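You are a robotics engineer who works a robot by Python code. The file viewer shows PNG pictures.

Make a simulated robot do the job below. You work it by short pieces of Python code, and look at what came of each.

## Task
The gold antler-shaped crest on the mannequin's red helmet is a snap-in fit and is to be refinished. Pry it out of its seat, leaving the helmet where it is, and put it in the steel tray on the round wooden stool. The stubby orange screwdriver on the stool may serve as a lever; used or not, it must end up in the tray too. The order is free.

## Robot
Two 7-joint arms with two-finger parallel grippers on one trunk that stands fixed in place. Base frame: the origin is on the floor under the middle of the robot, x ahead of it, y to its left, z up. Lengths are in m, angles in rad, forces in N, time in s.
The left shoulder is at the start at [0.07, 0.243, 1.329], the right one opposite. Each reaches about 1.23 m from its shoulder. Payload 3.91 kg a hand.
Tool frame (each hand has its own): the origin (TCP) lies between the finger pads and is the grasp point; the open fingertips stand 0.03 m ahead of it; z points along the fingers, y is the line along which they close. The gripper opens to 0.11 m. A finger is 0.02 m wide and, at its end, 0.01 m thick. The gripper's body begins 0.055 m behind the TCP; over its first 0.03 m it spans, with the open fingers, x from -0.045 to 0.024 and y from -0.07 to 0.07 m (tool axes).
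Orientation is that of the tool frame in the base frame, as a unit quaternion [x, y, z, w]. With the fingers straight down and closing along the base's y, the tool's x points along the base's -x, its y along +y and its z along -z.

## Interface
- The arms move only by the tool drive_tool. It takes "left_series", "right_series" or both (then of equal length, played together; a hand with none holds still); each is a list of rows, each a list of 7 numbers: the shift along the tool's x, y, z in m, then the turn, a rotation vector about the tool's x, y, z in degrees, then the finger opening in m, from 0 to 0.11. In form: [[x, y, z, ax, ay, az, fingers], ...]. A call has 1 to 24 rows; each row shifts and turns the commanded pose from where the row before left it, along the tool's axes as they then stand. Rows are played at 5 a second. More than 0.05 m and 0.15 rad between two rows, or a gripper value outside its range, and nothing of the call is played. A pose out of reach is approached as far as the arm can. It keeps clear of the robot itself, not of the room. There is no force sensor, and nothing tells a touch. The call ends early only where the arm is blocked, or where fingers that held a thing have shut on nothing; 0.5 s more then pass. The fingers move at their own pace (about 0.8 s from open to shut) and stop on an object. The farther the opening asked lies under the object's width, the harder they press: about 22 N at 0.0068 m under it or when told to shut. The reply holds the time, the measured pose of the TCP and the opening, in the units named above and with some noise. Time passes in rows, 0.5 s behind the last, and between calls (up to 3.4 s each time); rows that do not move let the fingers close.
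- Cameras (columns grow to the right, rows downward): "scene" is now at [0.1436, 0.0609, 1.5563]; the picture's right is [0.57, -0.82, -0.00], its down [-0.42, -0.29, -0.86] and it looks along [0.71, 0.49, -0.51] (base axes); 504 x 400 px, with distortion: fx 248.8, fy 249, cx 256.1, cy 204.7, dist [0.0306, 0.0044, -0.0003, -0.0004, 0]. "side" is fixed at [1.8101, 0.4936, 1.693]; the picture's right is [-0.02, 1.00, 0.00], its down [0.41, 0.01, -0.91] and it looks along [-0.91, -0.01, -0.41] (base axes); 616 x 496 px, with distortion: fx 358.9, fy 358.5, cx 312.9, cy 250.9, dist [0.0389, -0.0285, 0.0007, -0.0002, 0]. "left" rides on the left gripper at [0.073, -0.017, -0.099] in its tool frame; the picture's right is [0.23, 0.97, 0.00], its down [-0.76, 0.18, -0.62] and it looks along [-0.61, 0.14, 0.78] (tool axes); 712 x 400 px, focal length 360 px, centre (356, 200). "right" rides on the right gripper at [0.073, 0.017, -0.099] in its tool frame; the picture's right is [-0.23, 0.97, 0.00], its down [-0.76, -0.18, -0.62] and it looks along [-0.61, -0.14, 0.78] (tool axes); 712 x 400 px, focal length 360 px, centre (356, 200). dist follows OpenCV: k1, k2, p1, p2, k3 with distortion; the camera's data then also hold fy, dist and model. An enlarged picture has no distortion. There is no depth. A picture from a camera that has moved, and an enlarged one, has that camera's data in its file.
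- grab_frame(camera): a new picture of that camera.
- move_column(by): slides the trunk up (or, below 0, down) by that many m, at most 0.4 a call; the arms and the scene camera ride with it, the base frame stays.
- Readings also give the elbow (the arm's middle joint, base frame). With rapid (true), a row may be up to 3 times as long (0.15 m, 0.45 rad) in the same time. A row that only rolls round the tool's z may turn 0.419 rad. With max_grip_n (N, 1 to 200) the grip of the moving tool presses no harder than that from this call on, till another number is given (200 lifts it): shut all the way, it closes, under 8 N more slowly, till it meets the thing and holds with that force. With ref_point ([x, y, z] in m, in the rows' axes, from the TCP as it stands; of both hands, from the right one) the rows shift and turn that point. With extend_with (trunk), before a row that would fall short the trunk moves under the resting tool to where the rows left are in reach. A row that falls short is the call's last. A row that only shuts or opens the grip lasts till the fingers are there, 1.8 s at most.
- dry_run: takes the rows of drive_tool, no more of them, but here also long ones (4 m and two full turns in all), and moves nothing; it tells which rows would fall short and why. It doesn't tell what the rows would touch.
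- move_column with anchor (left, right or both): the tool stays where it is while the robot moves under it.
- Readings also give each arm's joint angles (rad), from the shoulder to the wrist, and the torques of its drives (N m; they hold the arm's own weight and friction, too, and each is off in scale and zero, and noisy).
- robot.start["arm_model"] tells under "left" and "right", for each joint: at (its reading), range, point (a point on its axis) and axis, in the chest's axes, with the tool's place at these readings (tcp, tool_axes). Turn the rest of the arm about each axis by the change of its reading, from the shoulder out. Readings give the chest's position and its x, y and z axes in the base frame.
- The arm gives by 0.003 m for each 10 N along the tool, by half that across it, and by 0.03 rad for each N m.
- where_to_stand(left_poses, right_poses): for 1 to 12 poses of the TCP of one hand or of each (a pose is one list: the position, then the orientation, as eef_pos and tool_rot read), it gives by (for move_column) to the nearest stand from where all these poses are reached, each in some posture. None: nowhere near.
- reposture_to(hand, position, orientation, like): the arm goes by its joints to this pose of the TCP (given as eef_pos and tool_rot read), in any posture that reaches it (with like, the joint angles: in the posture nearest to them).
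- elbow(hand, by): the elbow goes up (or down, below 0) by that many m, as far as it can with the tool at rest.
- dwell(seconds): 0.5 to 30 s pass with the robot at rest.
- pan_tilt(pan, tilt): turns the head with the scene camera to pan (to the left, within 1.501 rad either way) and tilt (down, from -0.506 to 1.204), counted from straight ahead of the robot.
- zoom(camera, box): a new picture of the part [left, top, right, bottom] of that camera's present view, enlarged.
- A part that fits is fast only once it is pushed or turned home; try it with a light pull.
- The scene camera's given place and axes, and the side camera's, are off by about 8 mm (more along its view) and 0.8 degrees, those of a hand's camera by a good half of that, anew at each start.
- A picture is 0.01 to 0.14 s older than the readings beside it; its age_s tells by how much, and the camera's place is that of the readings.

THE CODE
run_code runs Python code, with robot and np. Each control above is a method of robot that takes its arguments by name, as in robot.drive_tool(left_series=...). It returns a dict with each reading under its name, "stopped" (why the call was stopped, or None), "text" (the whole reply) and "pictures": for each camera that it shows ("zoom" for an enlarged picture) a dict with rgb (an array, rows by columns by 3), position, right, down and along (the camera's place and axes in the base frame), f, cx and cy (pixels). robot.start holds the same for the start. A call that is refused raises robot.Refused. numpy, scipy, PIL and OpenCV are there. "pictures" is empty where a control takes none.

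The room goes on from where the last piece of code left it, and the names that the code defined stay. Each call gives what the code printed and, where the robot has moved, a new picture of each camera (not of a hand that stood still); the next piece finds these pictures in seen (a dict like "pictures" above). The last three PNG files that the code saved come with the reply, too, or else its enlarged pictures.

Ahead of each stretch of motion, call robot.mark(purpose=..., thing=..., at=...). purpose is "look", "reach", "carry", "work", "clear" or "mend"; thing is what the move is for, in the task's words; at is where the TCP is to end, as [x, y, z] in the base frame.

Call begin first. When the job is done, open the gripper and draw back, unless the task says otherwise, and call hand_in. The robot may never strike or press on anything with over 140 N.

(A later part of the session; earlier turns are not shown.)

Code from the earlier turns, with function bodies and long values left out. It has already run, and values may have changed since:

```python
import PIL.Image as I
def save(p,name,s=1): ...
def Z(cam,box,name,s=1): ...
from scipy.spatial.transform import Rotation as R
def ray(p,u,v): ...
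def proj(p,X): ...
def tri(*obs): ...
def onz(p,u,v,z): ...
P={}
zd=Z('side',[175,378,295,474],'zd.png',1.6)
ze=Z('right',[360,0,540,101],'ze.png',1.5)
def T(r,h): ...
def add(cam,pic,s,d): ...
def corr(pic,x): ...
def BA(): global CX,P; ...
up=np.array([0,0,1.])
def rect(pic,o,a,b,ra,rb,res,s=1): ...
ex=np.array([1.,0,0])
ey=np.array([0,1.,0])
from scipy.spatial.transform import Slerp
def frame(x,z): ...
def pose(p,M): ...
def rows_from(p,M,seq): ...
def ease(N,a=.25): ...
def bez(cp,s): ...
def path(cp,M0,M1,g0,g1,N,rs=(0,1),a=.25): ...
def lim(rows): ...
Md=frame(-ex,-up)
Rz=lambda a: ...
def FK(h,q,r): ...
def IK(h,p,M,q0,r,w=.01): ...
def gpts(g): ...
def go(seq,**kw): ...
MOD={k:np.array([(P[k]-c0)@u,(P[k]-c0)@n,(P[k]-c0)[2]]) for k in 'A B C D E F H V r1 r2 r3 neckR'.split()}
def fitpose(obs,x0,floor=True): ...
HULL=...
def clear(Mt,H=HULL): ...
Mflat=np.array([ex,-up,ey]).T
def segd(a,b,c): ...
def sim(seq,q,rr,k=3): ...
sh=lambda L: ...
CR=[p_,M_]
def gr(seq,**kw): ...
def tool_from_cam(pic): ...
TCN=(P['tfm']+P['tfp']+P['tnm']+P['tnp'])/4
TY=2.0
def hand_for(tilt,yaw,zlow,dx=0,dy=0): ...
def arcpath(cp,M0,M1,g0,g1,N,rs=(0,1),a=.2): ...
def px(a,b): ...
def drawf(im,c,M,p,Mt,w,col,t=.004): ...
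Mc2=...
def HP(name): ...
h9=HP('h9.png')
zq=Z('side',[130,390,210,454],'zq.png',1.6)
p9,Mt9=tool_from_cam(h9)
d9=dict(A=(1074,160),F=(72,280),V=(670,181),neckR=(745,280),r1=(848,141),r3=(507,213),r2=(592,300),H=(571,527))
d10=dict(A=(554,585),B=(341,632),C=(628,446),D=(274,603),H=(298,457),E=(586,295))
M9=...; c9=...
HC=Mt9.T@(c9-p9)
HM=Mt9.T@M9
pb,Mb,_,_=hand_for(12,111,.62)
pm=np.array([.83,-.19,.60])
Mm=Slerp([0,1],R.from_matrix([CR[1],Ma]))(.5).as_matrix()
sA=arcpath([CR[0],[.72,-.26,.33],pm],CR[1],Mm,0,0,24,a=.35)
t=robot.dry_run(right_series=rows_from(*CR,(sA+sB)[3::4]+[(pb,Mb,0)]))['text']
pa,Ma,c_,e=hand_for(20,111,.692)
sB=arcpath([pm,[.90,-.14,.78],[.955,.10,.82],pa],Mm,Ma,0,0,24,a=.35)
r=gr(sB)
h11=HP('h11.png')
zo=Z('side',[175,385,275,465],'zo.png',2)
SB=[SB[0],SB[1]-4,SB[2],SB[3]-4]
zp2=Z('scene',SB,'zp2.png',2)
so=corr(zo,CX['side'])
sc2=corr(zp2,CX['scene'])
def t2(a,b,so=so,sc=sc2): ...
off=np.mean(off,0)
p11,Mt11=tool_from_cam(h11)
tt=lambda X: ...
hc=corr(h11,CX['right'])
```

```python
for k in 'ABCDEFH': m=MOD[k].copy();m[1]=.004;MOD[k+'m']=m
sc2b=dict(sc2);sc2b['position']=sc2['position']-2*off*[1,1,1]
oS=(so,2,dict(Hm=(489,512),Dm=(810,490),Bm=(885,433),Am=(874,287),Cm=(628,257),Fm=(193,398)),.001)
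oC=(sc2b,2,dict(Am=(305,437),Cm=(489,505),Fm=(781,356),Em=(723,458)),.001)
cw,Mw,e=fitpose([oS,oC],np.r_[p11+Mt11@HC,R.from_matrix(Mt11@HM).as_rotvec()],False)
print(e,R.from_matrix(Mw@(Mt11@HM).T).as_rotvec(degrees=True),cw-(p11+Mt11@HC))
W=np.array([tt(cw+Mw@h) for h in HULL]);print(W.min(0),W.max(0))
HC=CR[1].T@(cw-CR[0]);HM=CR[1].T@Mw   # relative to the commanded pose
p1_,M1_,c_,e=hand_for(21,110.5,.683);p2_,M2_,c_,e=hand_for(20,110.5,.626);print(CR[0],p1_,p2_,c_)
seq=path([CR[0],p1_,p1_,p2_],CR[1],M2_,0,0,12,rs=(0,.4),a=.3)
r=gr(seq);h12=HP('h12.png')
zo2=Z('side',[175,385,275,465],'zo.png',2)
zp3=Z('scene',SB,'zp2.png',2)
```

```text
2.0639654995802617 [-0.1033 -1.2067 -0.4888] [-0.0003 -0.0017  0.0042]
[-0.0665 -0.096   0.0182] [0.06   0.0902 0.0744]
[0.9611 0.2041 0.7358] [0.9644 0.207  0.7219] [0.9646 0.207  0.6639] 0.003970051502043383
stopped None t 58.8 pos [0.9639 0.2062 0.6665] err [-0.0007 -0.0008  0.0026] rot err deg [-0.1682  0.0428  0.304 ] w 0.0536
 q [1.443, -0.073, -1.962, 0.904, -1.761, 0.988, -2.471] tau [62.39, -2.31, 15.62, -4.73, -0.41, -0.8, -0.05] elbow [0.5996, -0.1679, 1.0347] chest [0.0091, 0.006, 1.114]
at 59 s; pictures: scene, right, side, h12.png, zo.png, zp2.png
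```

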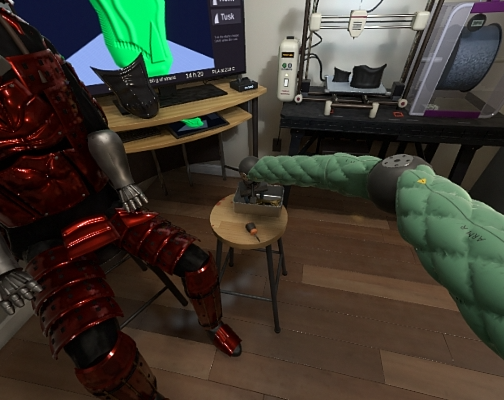

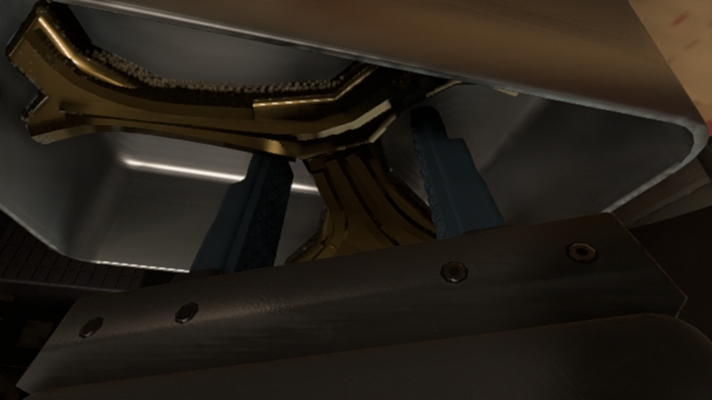

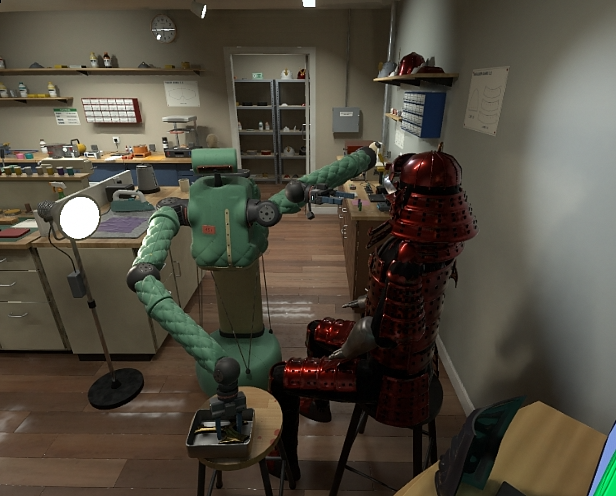

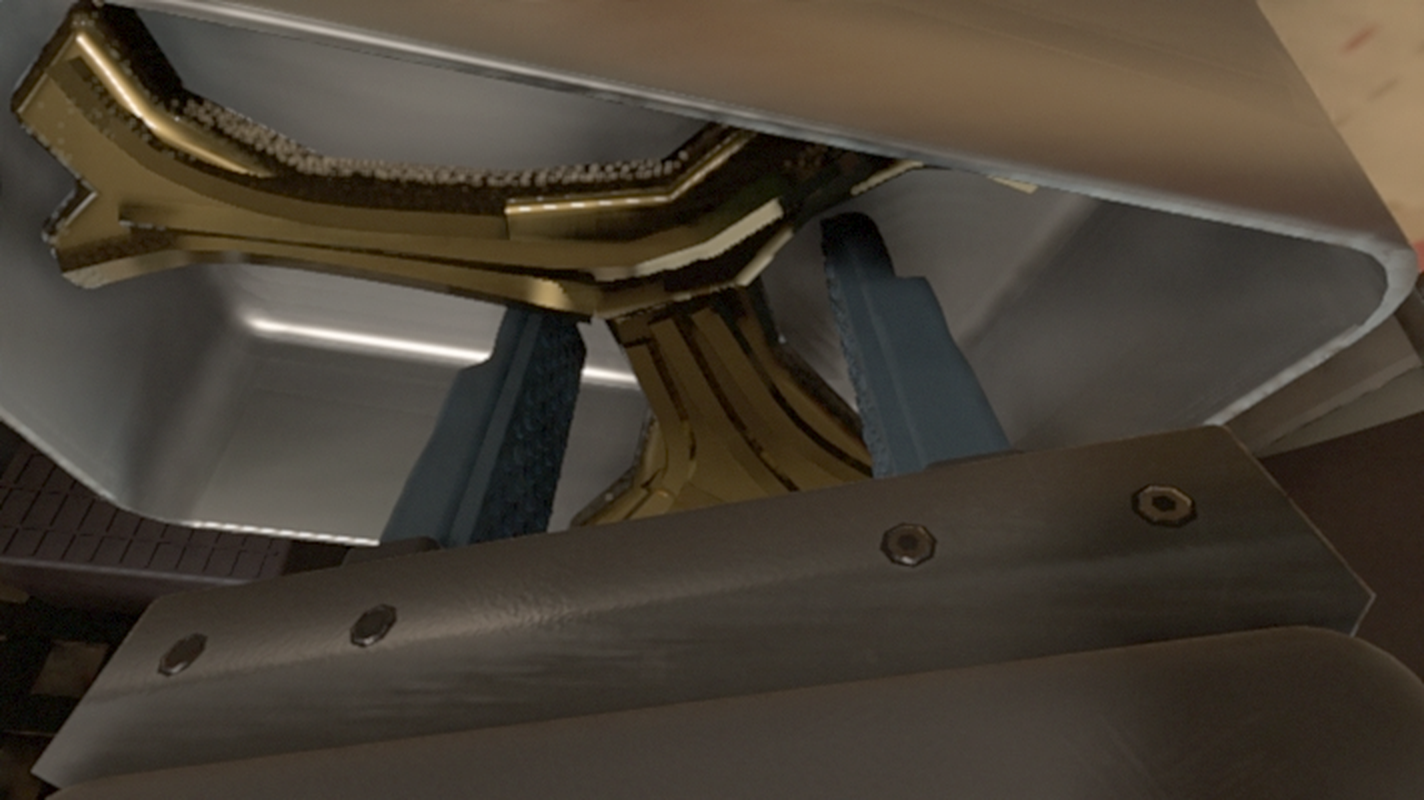

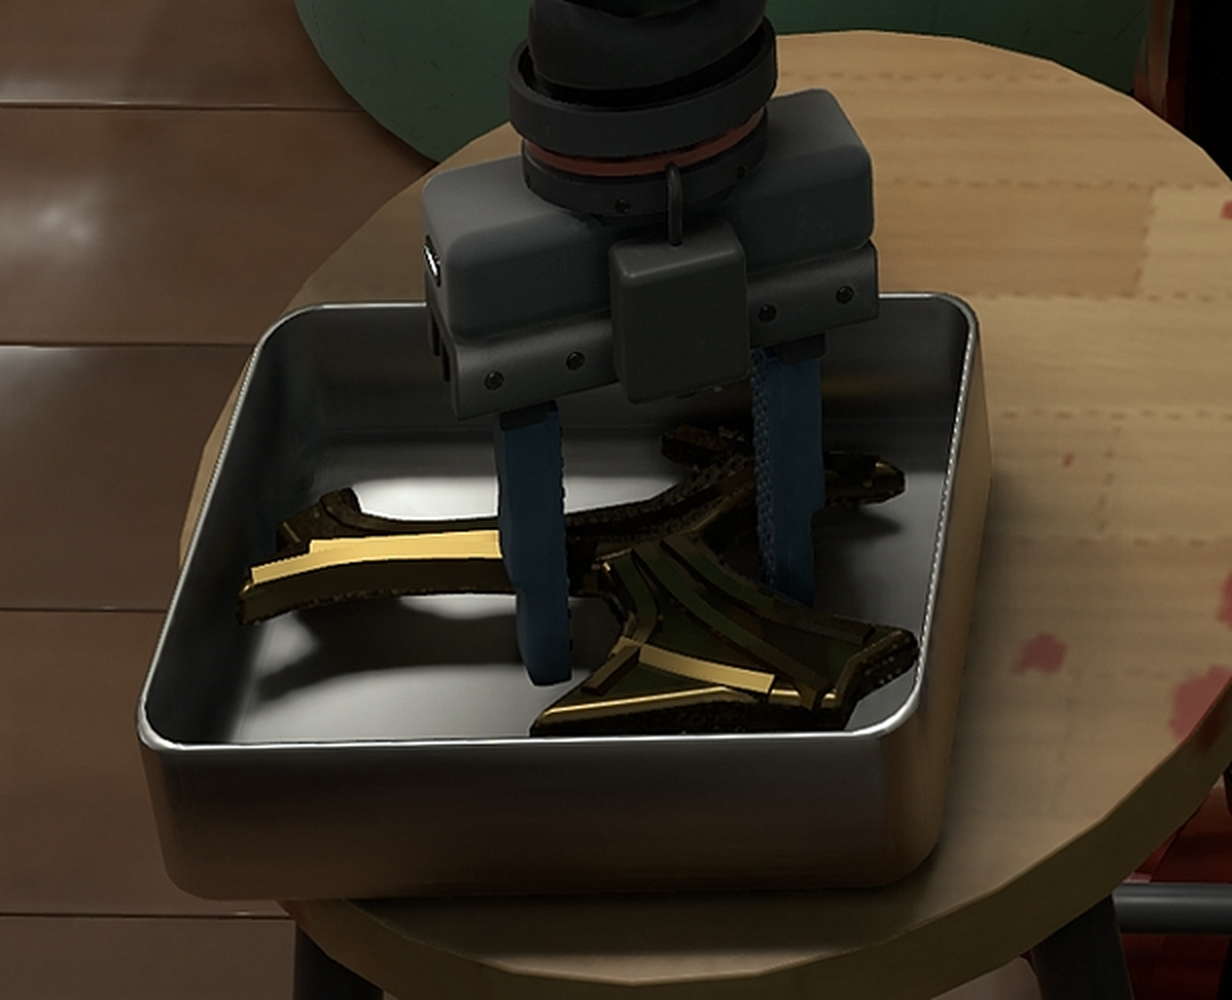

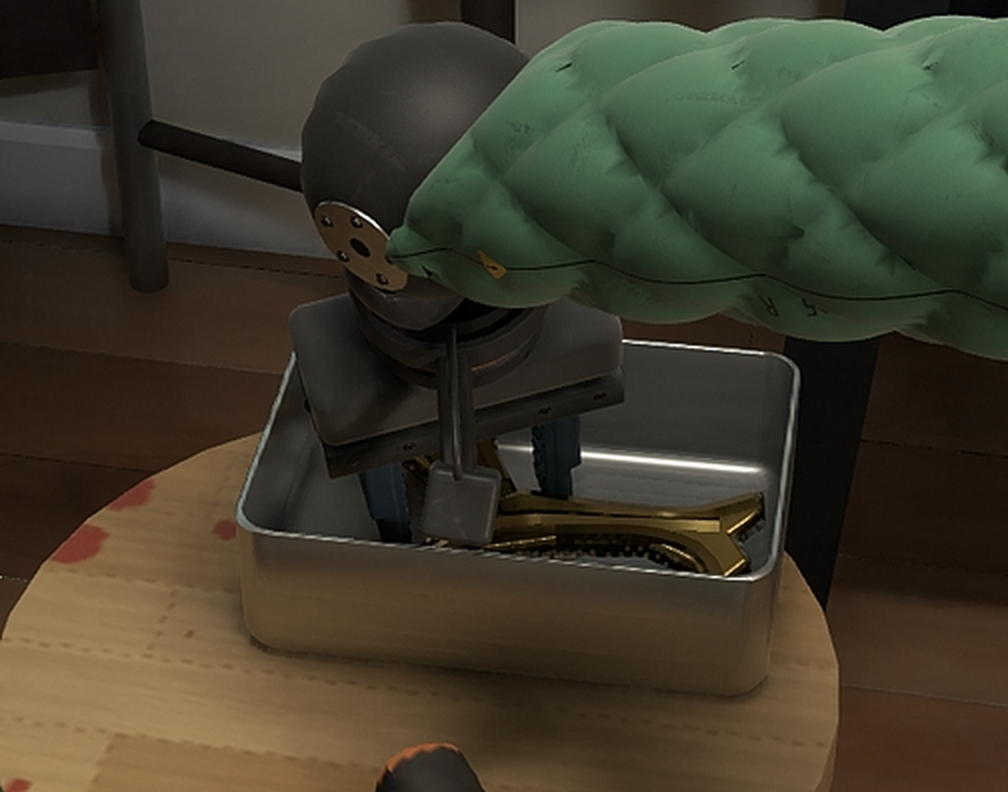

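```python
Mx=R.from_euler('y',-1,degrees=True).as_matrix()@Rz(110)@R.from_euler('x',-9,degrees=True).as_matrix()@Mflat
c_,o,e=clear(Mx);W=HULL@Mx.T
cw=np.r_[TCN[:2],0]+Rz(TY)@np.r_[o,.6215-W[:,2].min()];Mw=Rz(TY)@Mx
M3_=Mw@HM.T;p3_=cw-M3_@HC;print(p3_,c_,e)
r=gr(path([CR[0],p3_],CR[1],M3_,0,0,7,a=.35));h13=HP('h13.png')
zo2=Z('side',[175,385,275,465],'zo.png',2)
```

```text
[0.9668 0.2066 0.6495] 0.0017359836110823913 [0.1315 0.1859 0.0339]
stopped None t 60.4 pos [0.9657 0.2065 0.6569] err [-0.0011 -0.0001  0.0074] rot err deg [ 0.087  -0.407   0.2653] w 0.0533
 q [1.384, -0.103, -1.864, 0.752, -1.592, 1.075, -2.683] tau [56.24, -2.94, 12.54, -3.69, 0.03, -0.67, -0.2] elbow [0.5921, -0.1511, 1.0068] chest [0.0082, 0.005, 1.1135]
at 60 s; pictures: scene, right, side, h13.png, zo.png
```

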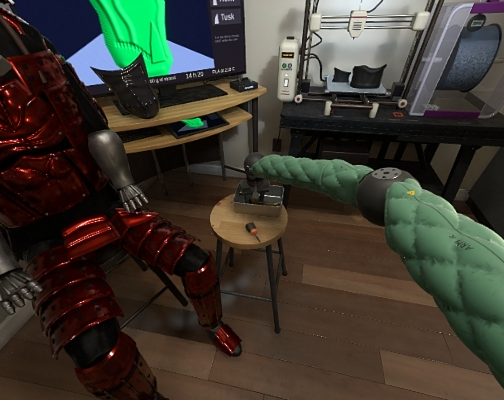

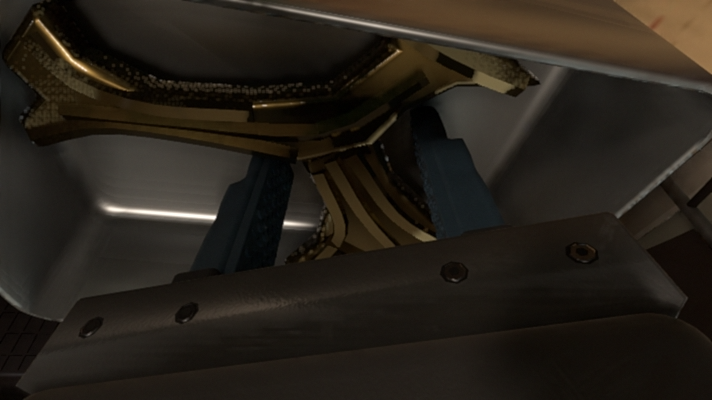

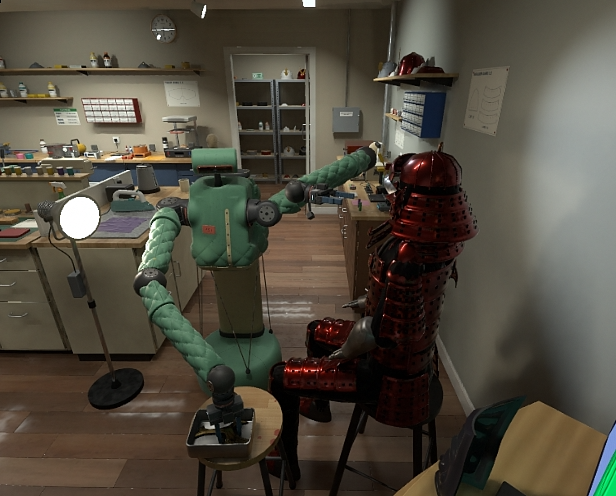

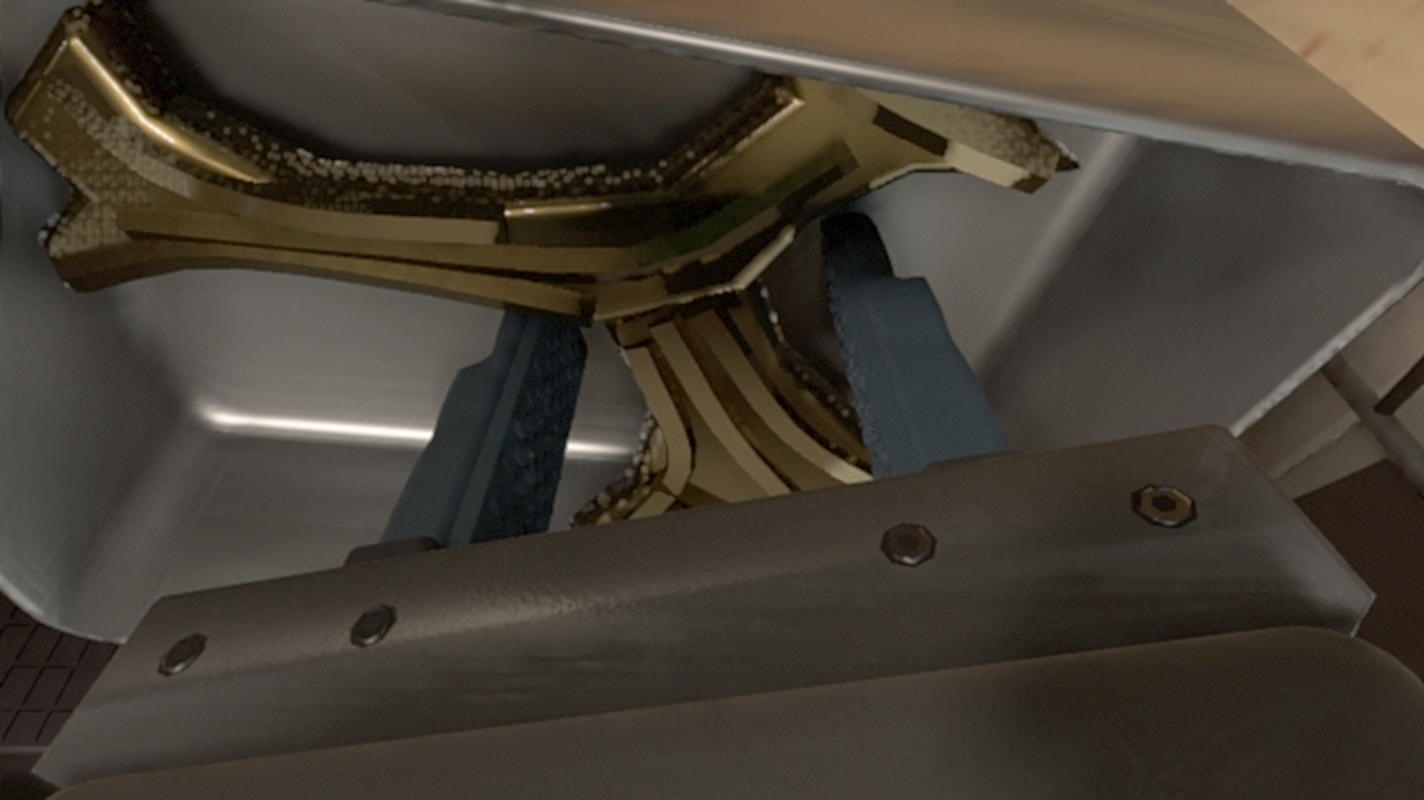

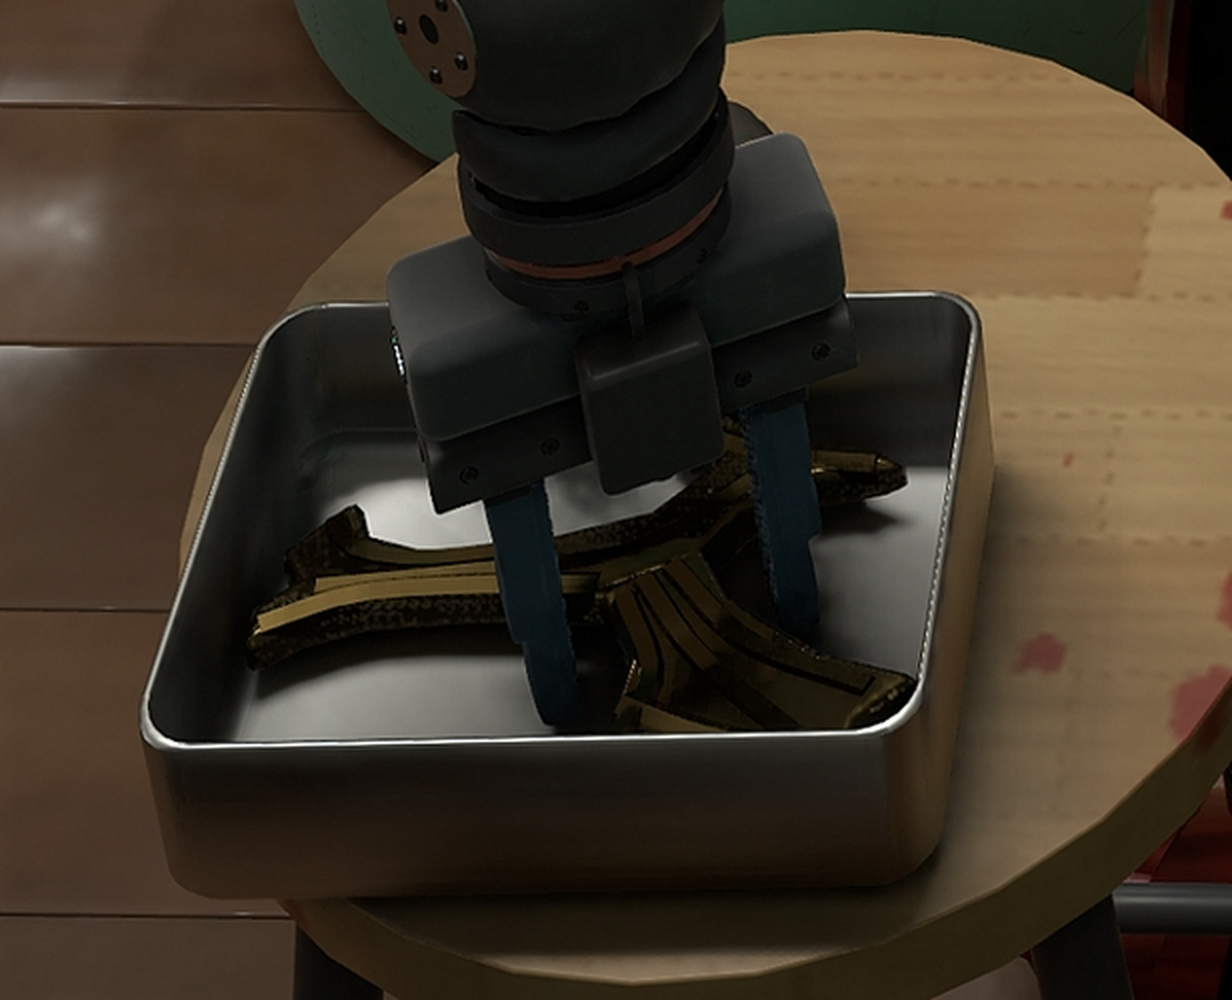

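```python
pu=CR[0]+.0045*up;M=CR[1];pv=pu-.085*M[:,2]
robot.mark(purpose='clear',thing='gold antler-shaped crest',at=[float(v) for v in pv])
r=gr([(pu,M,0.),(pu,M,.072)]+path([pu,pv],M,M,.072,.072,7,a=.35))
h14=HP('h14.png');zo3=Z('side',[175,385,275,465],'zo.png',2);zp4=Z('scene',SB,'zp2.png',2)
```

```text
stopped None t 62.8 pos [0.9519 0.1997 0.7409] err [-0.0013 -0.0007  0.0032] rot err deg [-0.2027 -0.349  -0.1833] w 0.0725
 q [1.491, -0.021, -1.84, 0.944, -1.581, 1.143, -2.599] tau [63.99, 0.5, 16.78, -6.44, -0.04, -0.26, -0.09] elbow [0.6056, -0.1955, 1.0631] chest [0.0091, 0.0053, 1.1144]
at 63 s; pictures: scene, right, side, h14.png, zo.png, zp2.png
```

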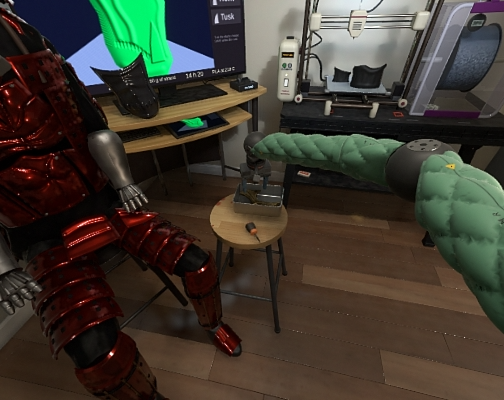

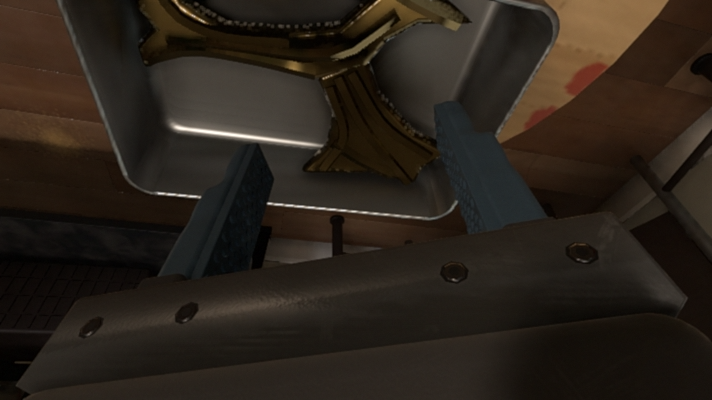

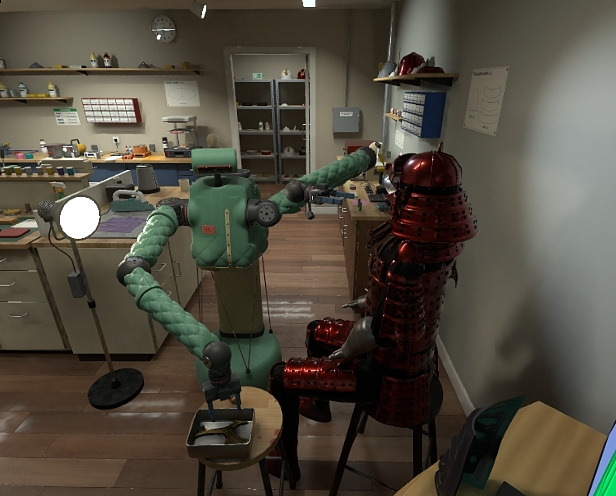

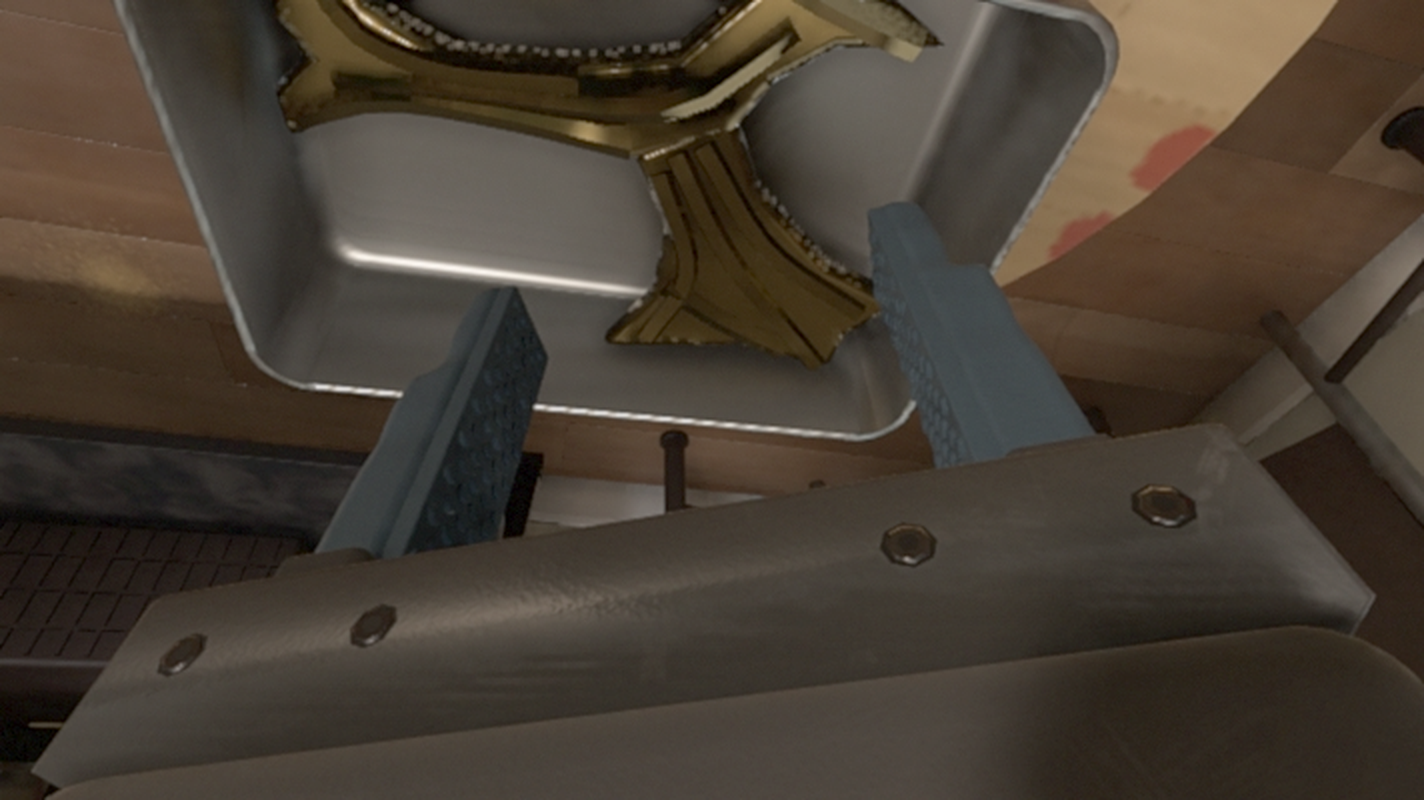

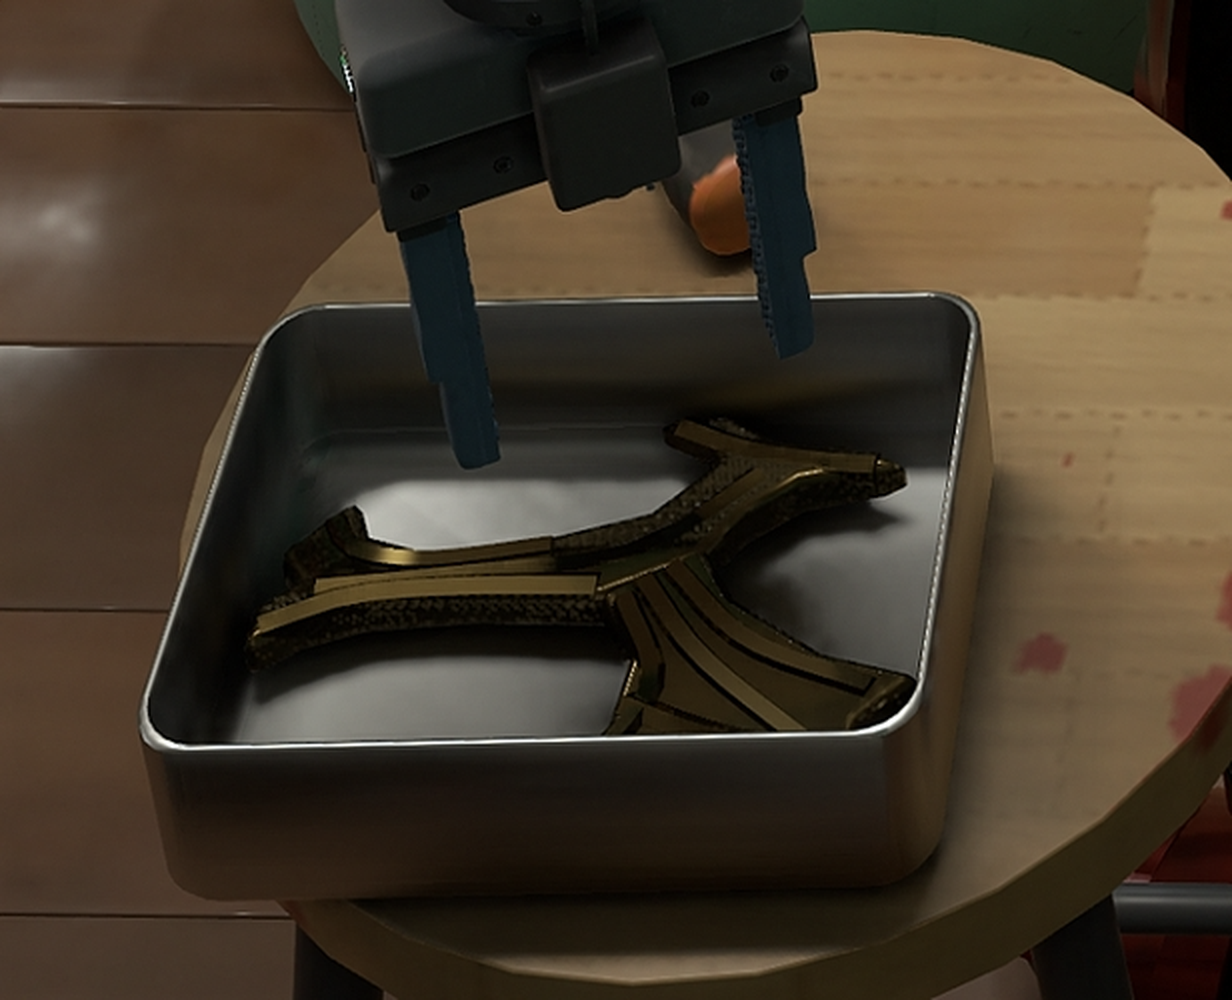

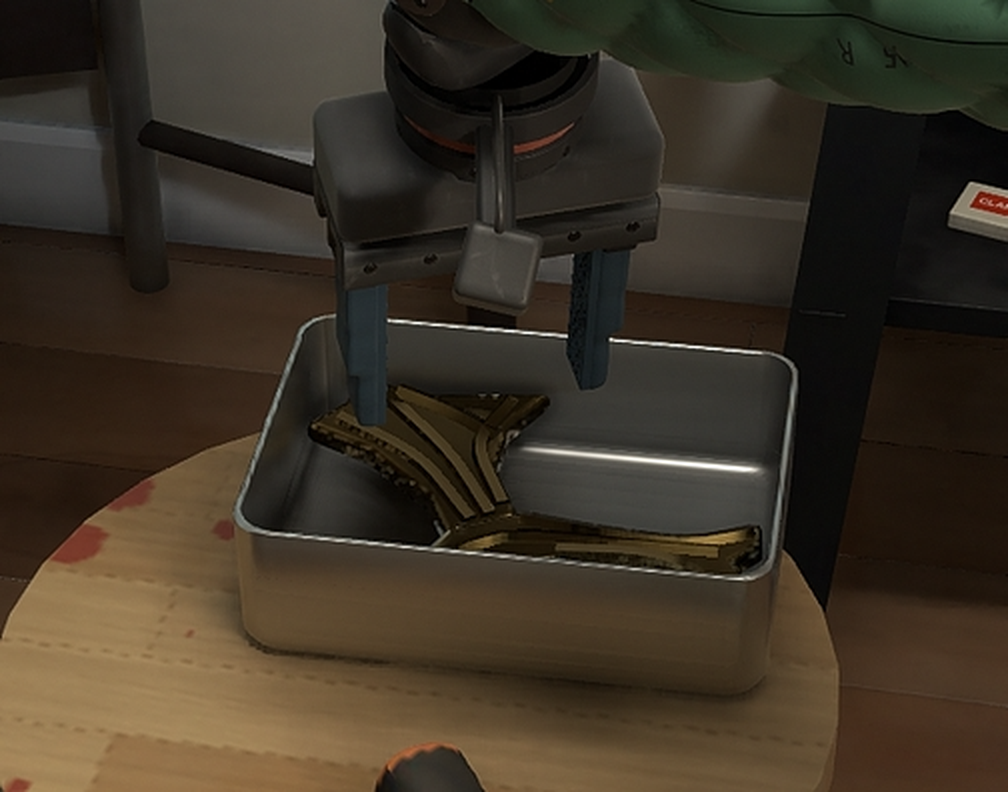

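```python
sc4=corr(zp4,CX['scene']);sc4['position']=sc4['position']-2*off
oS=(corr(zo3,CX['side']),2,dict(Am=(905,477),Cm=(666,437),Fm=(249,655),Em=(355,520)),.001)
oC=(sc4,2,dict(Hm=(549,403),Bm=(309,432),Fm=(760,535)),.001)
oH=(corr(h14,CX['right']),2,dict(Hm=(607,339),Dm=(822,362),Fm=(293,127),Am=(941,42)),.0015)
cT,MT,e=fitpose([oS,oC,oH],np.r_[cw,R.from_matrix(Mw).as_rotvec()],False);print(e,MT[:,1])
for k in 'ABCDEFH':print(k,tt(cT+MT@MOD[k+'m']))
print('neckL',tt(cT+MT@[-.007,.004,.007]),'foot',tt(cT+MT@[.026,.027,-.058]))
zs=Z('scene',[228,214,276,252],'zs.png');sc5=corr(zs,CX['scene']);sc5['position']=sc5['position']-2*off
a=rect(sc5,np.array([0,0,.635]),ey,ex,(.12,.24),(.73,.87),.00025,.7)
b=rect(corr(zd,CX['side']),np.array([0,0,.635]),ey,ex,(.12,.24),(.73,.87),.00025,.7)
c=rect(corr(ze,CX['right']),np.array([0,0,.635]),ey,ex,(.12,.24),(.73,.87),.00025,.7)
I.fromarray(np.hstack([a,b,c])).save('r3.png')
for yaw,lean in((37,0),(45,6),(55,8),(65,10),(75,10),(-80,0)):
    Mp=R.from_euler('y',-lean,degrees=True).as_matrix()@Rz(yaw)@Md
    L=[(np.array([.812,.182,.73]),Rz(37)@Md,.06),(np.array([.812,.182,.65]),Rz(37)@Md,.06),(np.array([.812,.182,.73]),Rz(37)@Md,.06),(np.array([1.0,.145,.73]),Mp,.06),(np.array([1.003,.145,.65]),Mp,.06)]
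    print(yaw,lean,robot.dry_run(right_series=rows_from(*CR,L))['text'][:150],IK('right',L[-1][0],Mp,np.array(r['right_joint angles']),r))
```

```text
2.685574878014878 [ 0.1449  0.0486 -0.9882]
A [-0.0445  0.0782 -0.0423]
B [ 0.032   0.0931 -0.0303]
C [-0.0645  0.0073 -0.0483]
D [ 0.0591  0.0778 -0.0269]
E [-0.0387 -0.0741 -0.0481]
F [ 0.0106 -0.0897 -0.0415]
H [ 0.0654  0.001  -0.0294]
neckL [-0.0027  0.0013 -0.0395] foot [ 0.0494  0.0557 -0.0526]
37 0 right hand would fall short: row 4, 5 (row 4: joint 7 at its end (1 is at the shoulder); short by 0.022 m and 0.0 rad; another posture of the arm reac (array([ 1.3494, -0.1052, -1.7951,  0.6031, -1.5699,  1.2396, -3.002 ]), np.float64(0.1005723226422016))
45 6 right hand would fall short: row 4, 5 (row 4: joint 7 at its end (1 is at the shoulder); short by 0.034 m and 0.035 rad; another posture of the arm re (array([ 1.4018, -0.0659, -1.9265,  0.7398, -1.5709,  1.1098, -3.002 ]), np.float64(0.11388253623772433))
55 8 right hand would fall short: row 4, 5 (row 4: joint 7 at its end (1 is at the shoulder); short by 0.066 m and 0.122 rad; another posture of the arm re (array([ 1.467 , -0.0421, -2.0589,  0.8727, -1.5711,  1.0044, -3.002 ]), np.float64(0.18305090166705754))
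65 10 right hand would fall short: row 4, 5 (row 4: joint 7 at its end (1 is at the shoulder); short by 0.083 m and 0.227 rad; another posture of the arm re (array([ 1.5434, -0.05  , -2.217 ,  0.9788, -1.5713,  0.8752, -3.002 ]), np.float64(0.24800600611419818))
75 10 right hand would fall short: row 4, 5 (row 4: joint 7 at its end (1 is at the shoulder); short by 0.104 m and 0.384 rad; another posture of the arm re (array([ 1.6208, -0.0808, -2.377 ,  1.0704, -1.5714,  0.7392, -3.002 ]), np.float64(0.32786626306472433))
-80 0 every row is in reach (array([ 1.3002, -0.3096, -1.7766,  0.1456, -1.4877,  1.2913, -1.2751]), np.float64(0.01234627122878568))
at 63 s; pictures: scene, side, zs.png, r3.png
```

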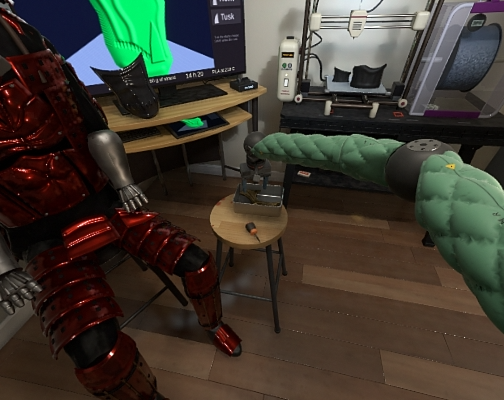

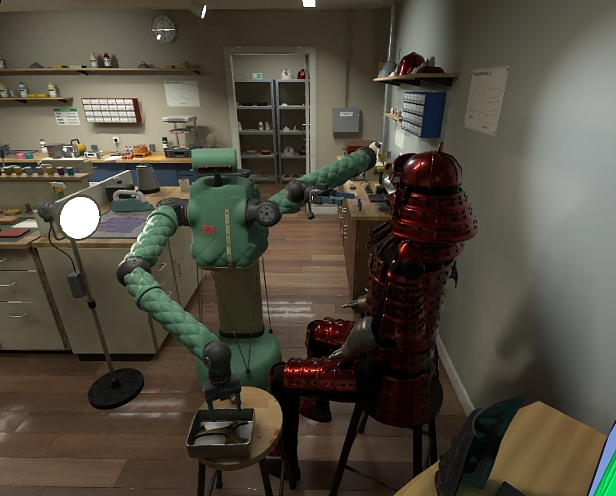

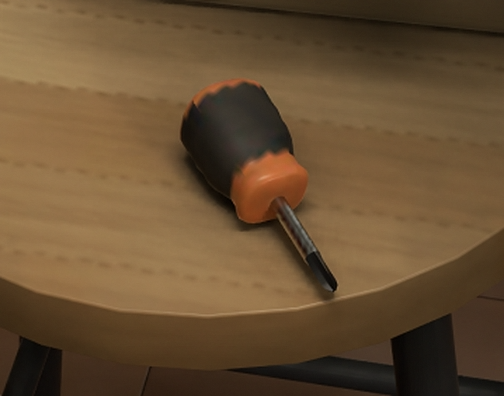

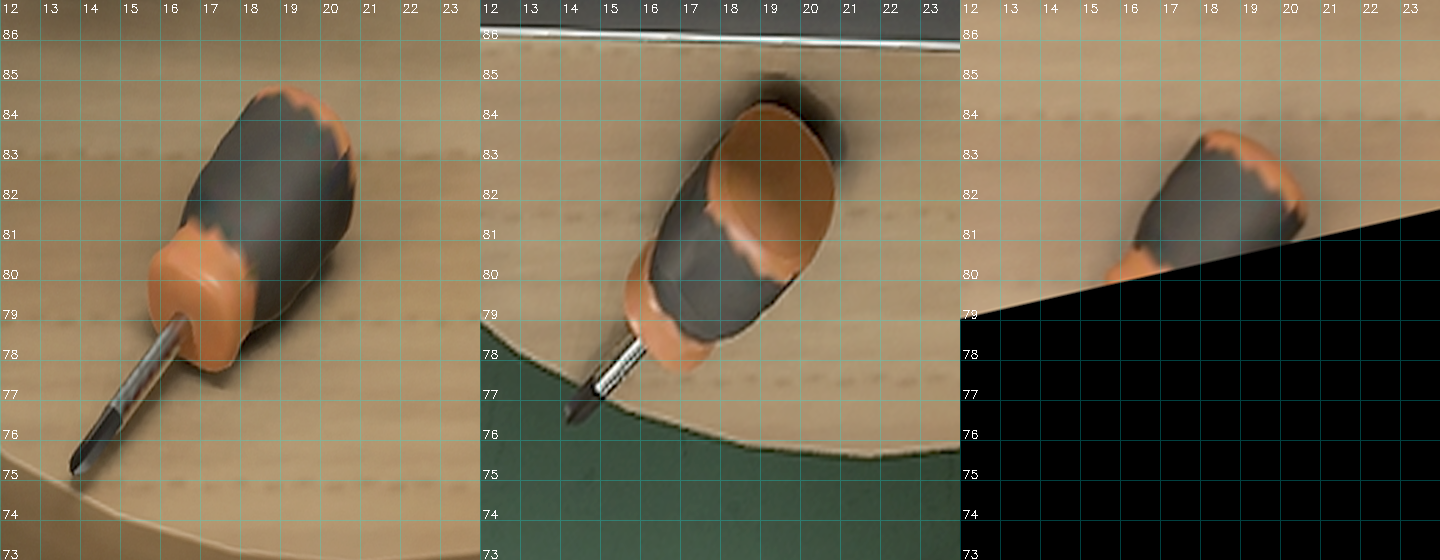

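```python
Ry=lambda a:R.from_euler('y',a,degrees=True).as_matrix()
Ms=Rz(37.5)@Ry(-28)@Md;hcen=np.array([.8135,.1835,.636])
HOFF=np.array([-.001,-.0015,.0045])   # where the hand really is, minus the commanded place
ps_=hcen-.020*Ms[:,2]-HOFF;pres=ps_-.055*Ms[:,2]
Mp=Rz(17)@Ry(-10)@Md;hp=np.r_[TCN[:2],0]+Rz(TY)@[.039,-.042,.641];pp=hp-.020*Mp[:,2]-HOFF
print(ps_,pres,pp)
seq=arcpath([CR[0],[.86,.19,.755],pres-.04*Ms[:,2],pres],CR[1],Ms,.072,.062,12,a=.3)
for p_,M_,g in seq: W=p_+gpts(g)@M_.T;k=W[:,2].argmin();print(W[k])
t=robot.dry_run(right_series=rows_from(*CR,seq+[(ps_,Ms,.06),(ps_+.09*up,Ms,.06),(pp+.09*up,Mp,.06),(pp-.004*up,Mp,.06)]))['text'];print(t)
if t.startswith('every'):
    robot.mark(purpose='reach',thing='stubby orange screwdriver',at=[float(v) for v in ps_])
    r=gr(seq);h15=HP('h15.png');zt=Z('side',[200,360,270,416],'zt.png',1.6)
```

```text
[0.8071 0.1793 0.6492] [0.7866 0.1636 0.6977] [1.007  0.1429 0.6562]
[0.9233 0.2417 0.707 ]
[0.911  0.2398 0.7089]
[0.9385 0.1516 0.7109]
[0.9197 0.1491 0.7119]
[0.9009 0.146  0.7117]
[0.8823 0.1425 0.7103]
[0.8639 0.1386 0.7074]
[0.8459 0.1345 0.7026]
[0.829  0.1306 0.6947]
[0.8171 0.1285 0.6826]
[0.816  0.1304 0.6706]
[0.8096 0.1422 0.6665]
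every row is in reach
stopped None t 65.5 pos [0.785  0.1622 0.6995] err [-0.0016 -0.0014  0.0018] rot err deg [-0.0647  0.1117  0.0115] w 0.0623
 q [1.515, 0.248, -1.963, 1.637, -2.11, 0.848, -2.135] tau [56.42, 0.07, 20.52, -3.54, -0.48, -0.99, -0.19] elbow [0.6015, -0.3417, 1.0709] chest [0.008, 0.005, 1.1151]
at 66 s; pictures: scene, right, side, h15.png, zt.png
```

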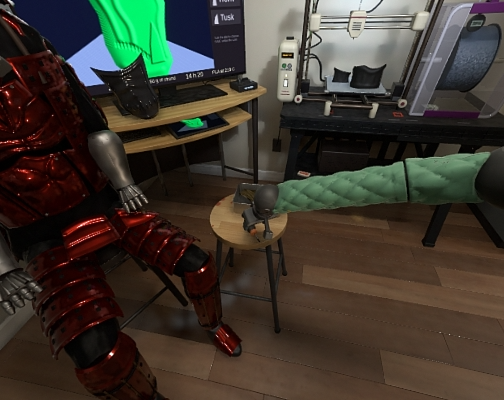

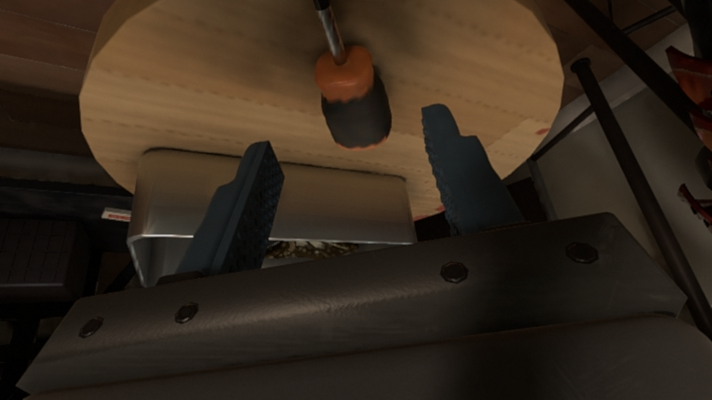

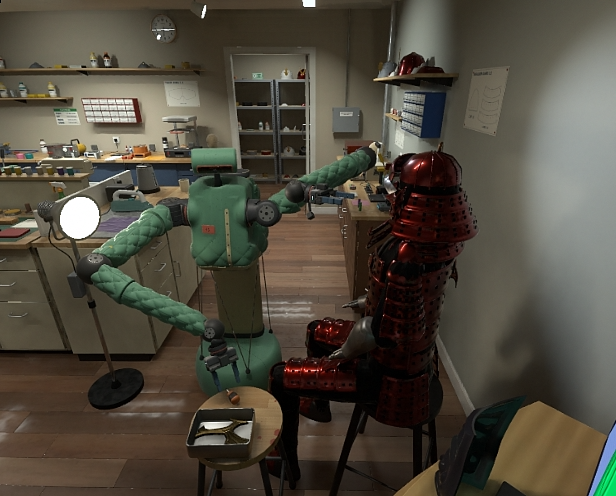

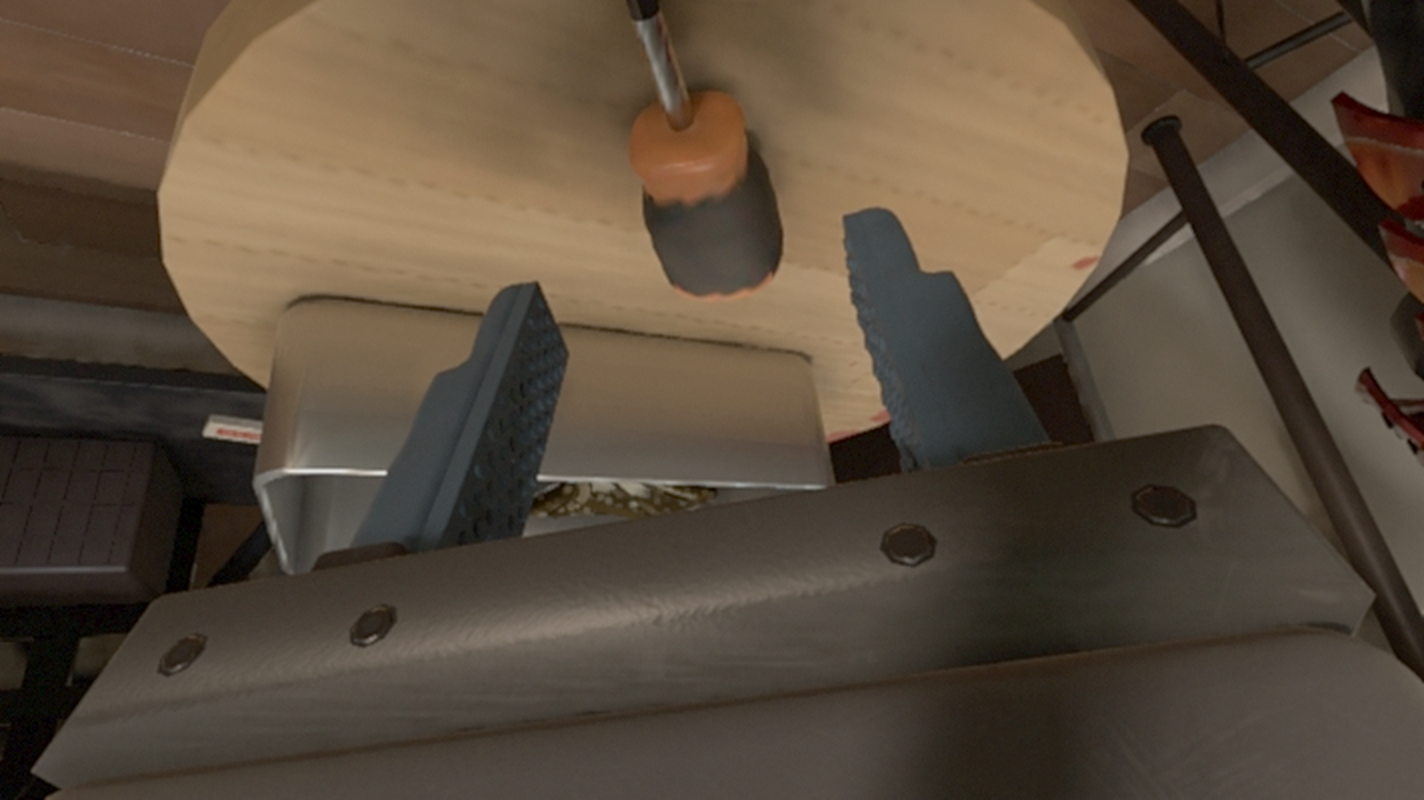

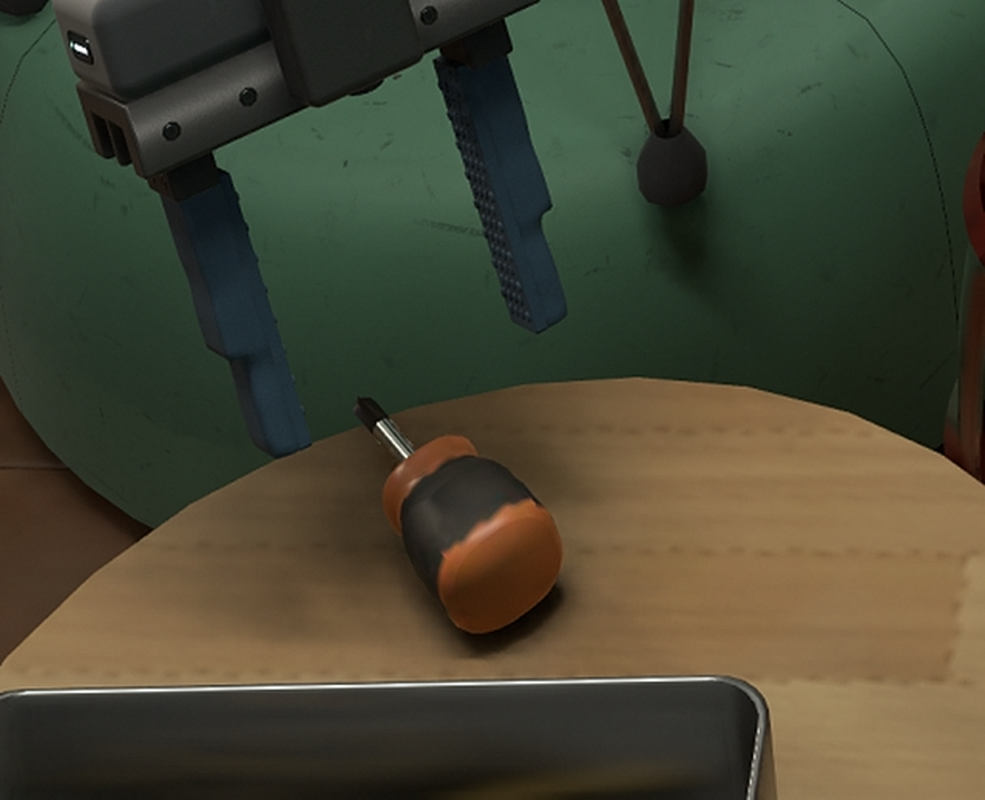

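```python
hc=corr(h15,CX['right']);p15,Mt15=tool_from_cam(h15)
for z_ in(.629,.632,.635):
    a=onz(hc,682/2,122/2,z_-.002);b=onz(hc,714/2,218/2,z_);c=onz(hc,643/2,12/2,z_-.005)
    print(z_,'collar',a,'centre',b,'tool',Mt15.T@(b-p15),'yaw',np.degrees(np.arctan2(*(b-c)[[1,0]])))
print('s3 ray',onz(hc,1085/2,263/2,.619),onz(hc,1085/2,263/2,.616),P['s3'])
for v in([-.01,-.031,.03],[-.01,.031,.03]):print(proj(corr(zt,CX['side']),CR[0]+HOFF+CR[1]@v)*1.6,'seen (312,444) (536,333)')
```

```text
0.629 collar [0.7942 0.1726 0.627 ] centre [0.8208 0.194  0.629 ] tool [-0.0092  0.002   0.0842] yaw 39.40048676969092
0.632 collar [0.7917 0.1711 0.63  ] centre [0.8176 0.192  0.632 ] tool [-0.0073  0.0025  0.0798] yaw 39.41979051144029
0.635 collar [0.7891 0.1697 0.633 ] centre [0.8143 0.19   0.635 ] tool [-0.0053  0.0029  0.0754] yaw 39.44011948606255
s3 ray [0.8109 0.34   0.619 ] [0.8137 0.3451 0.616 ] [0.8109 0.338  0.619 ]
[324.6162 436.3136] seen (312,444) (536,333)
[542.4707 328.8889] seen (312,444) (536,333)
at 66 s; pictures: none, as the robot has not moved
```

```python
ps_=CR[0]+Ms@[-.004,.0025,.0555]
r=gr(path([CR[0],ps_-.02*Ms[:,2],ps_],Ms,Ms,.062,.054,7,a=.35)+[(ps_,Ms,0.)])
h16=HP('h16.png');zt=Z('side',[200,360,270,416],'zt.png',1.6)
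```

```text
stopped None t 68.3 pos [0.8073 0.183  0.6519] err [-0.0012 -0.0006  0.0013] rot err deg [ 0.0763  0.0422 -0.0237] w 0.035
 q [1.456, 0.187, -1.977, 1.508, -2.115, 0.805, -2.173] tau [55.74, 1.13, 22.51, -2.15, -0.64, -1.08, -0.21] elbow [0.6024, -0.3063, 1.0386] chest [0.008, 0.0053, 1.1151]
at 68 s; pictures: scene, right, side, h16.png, zt.png
```

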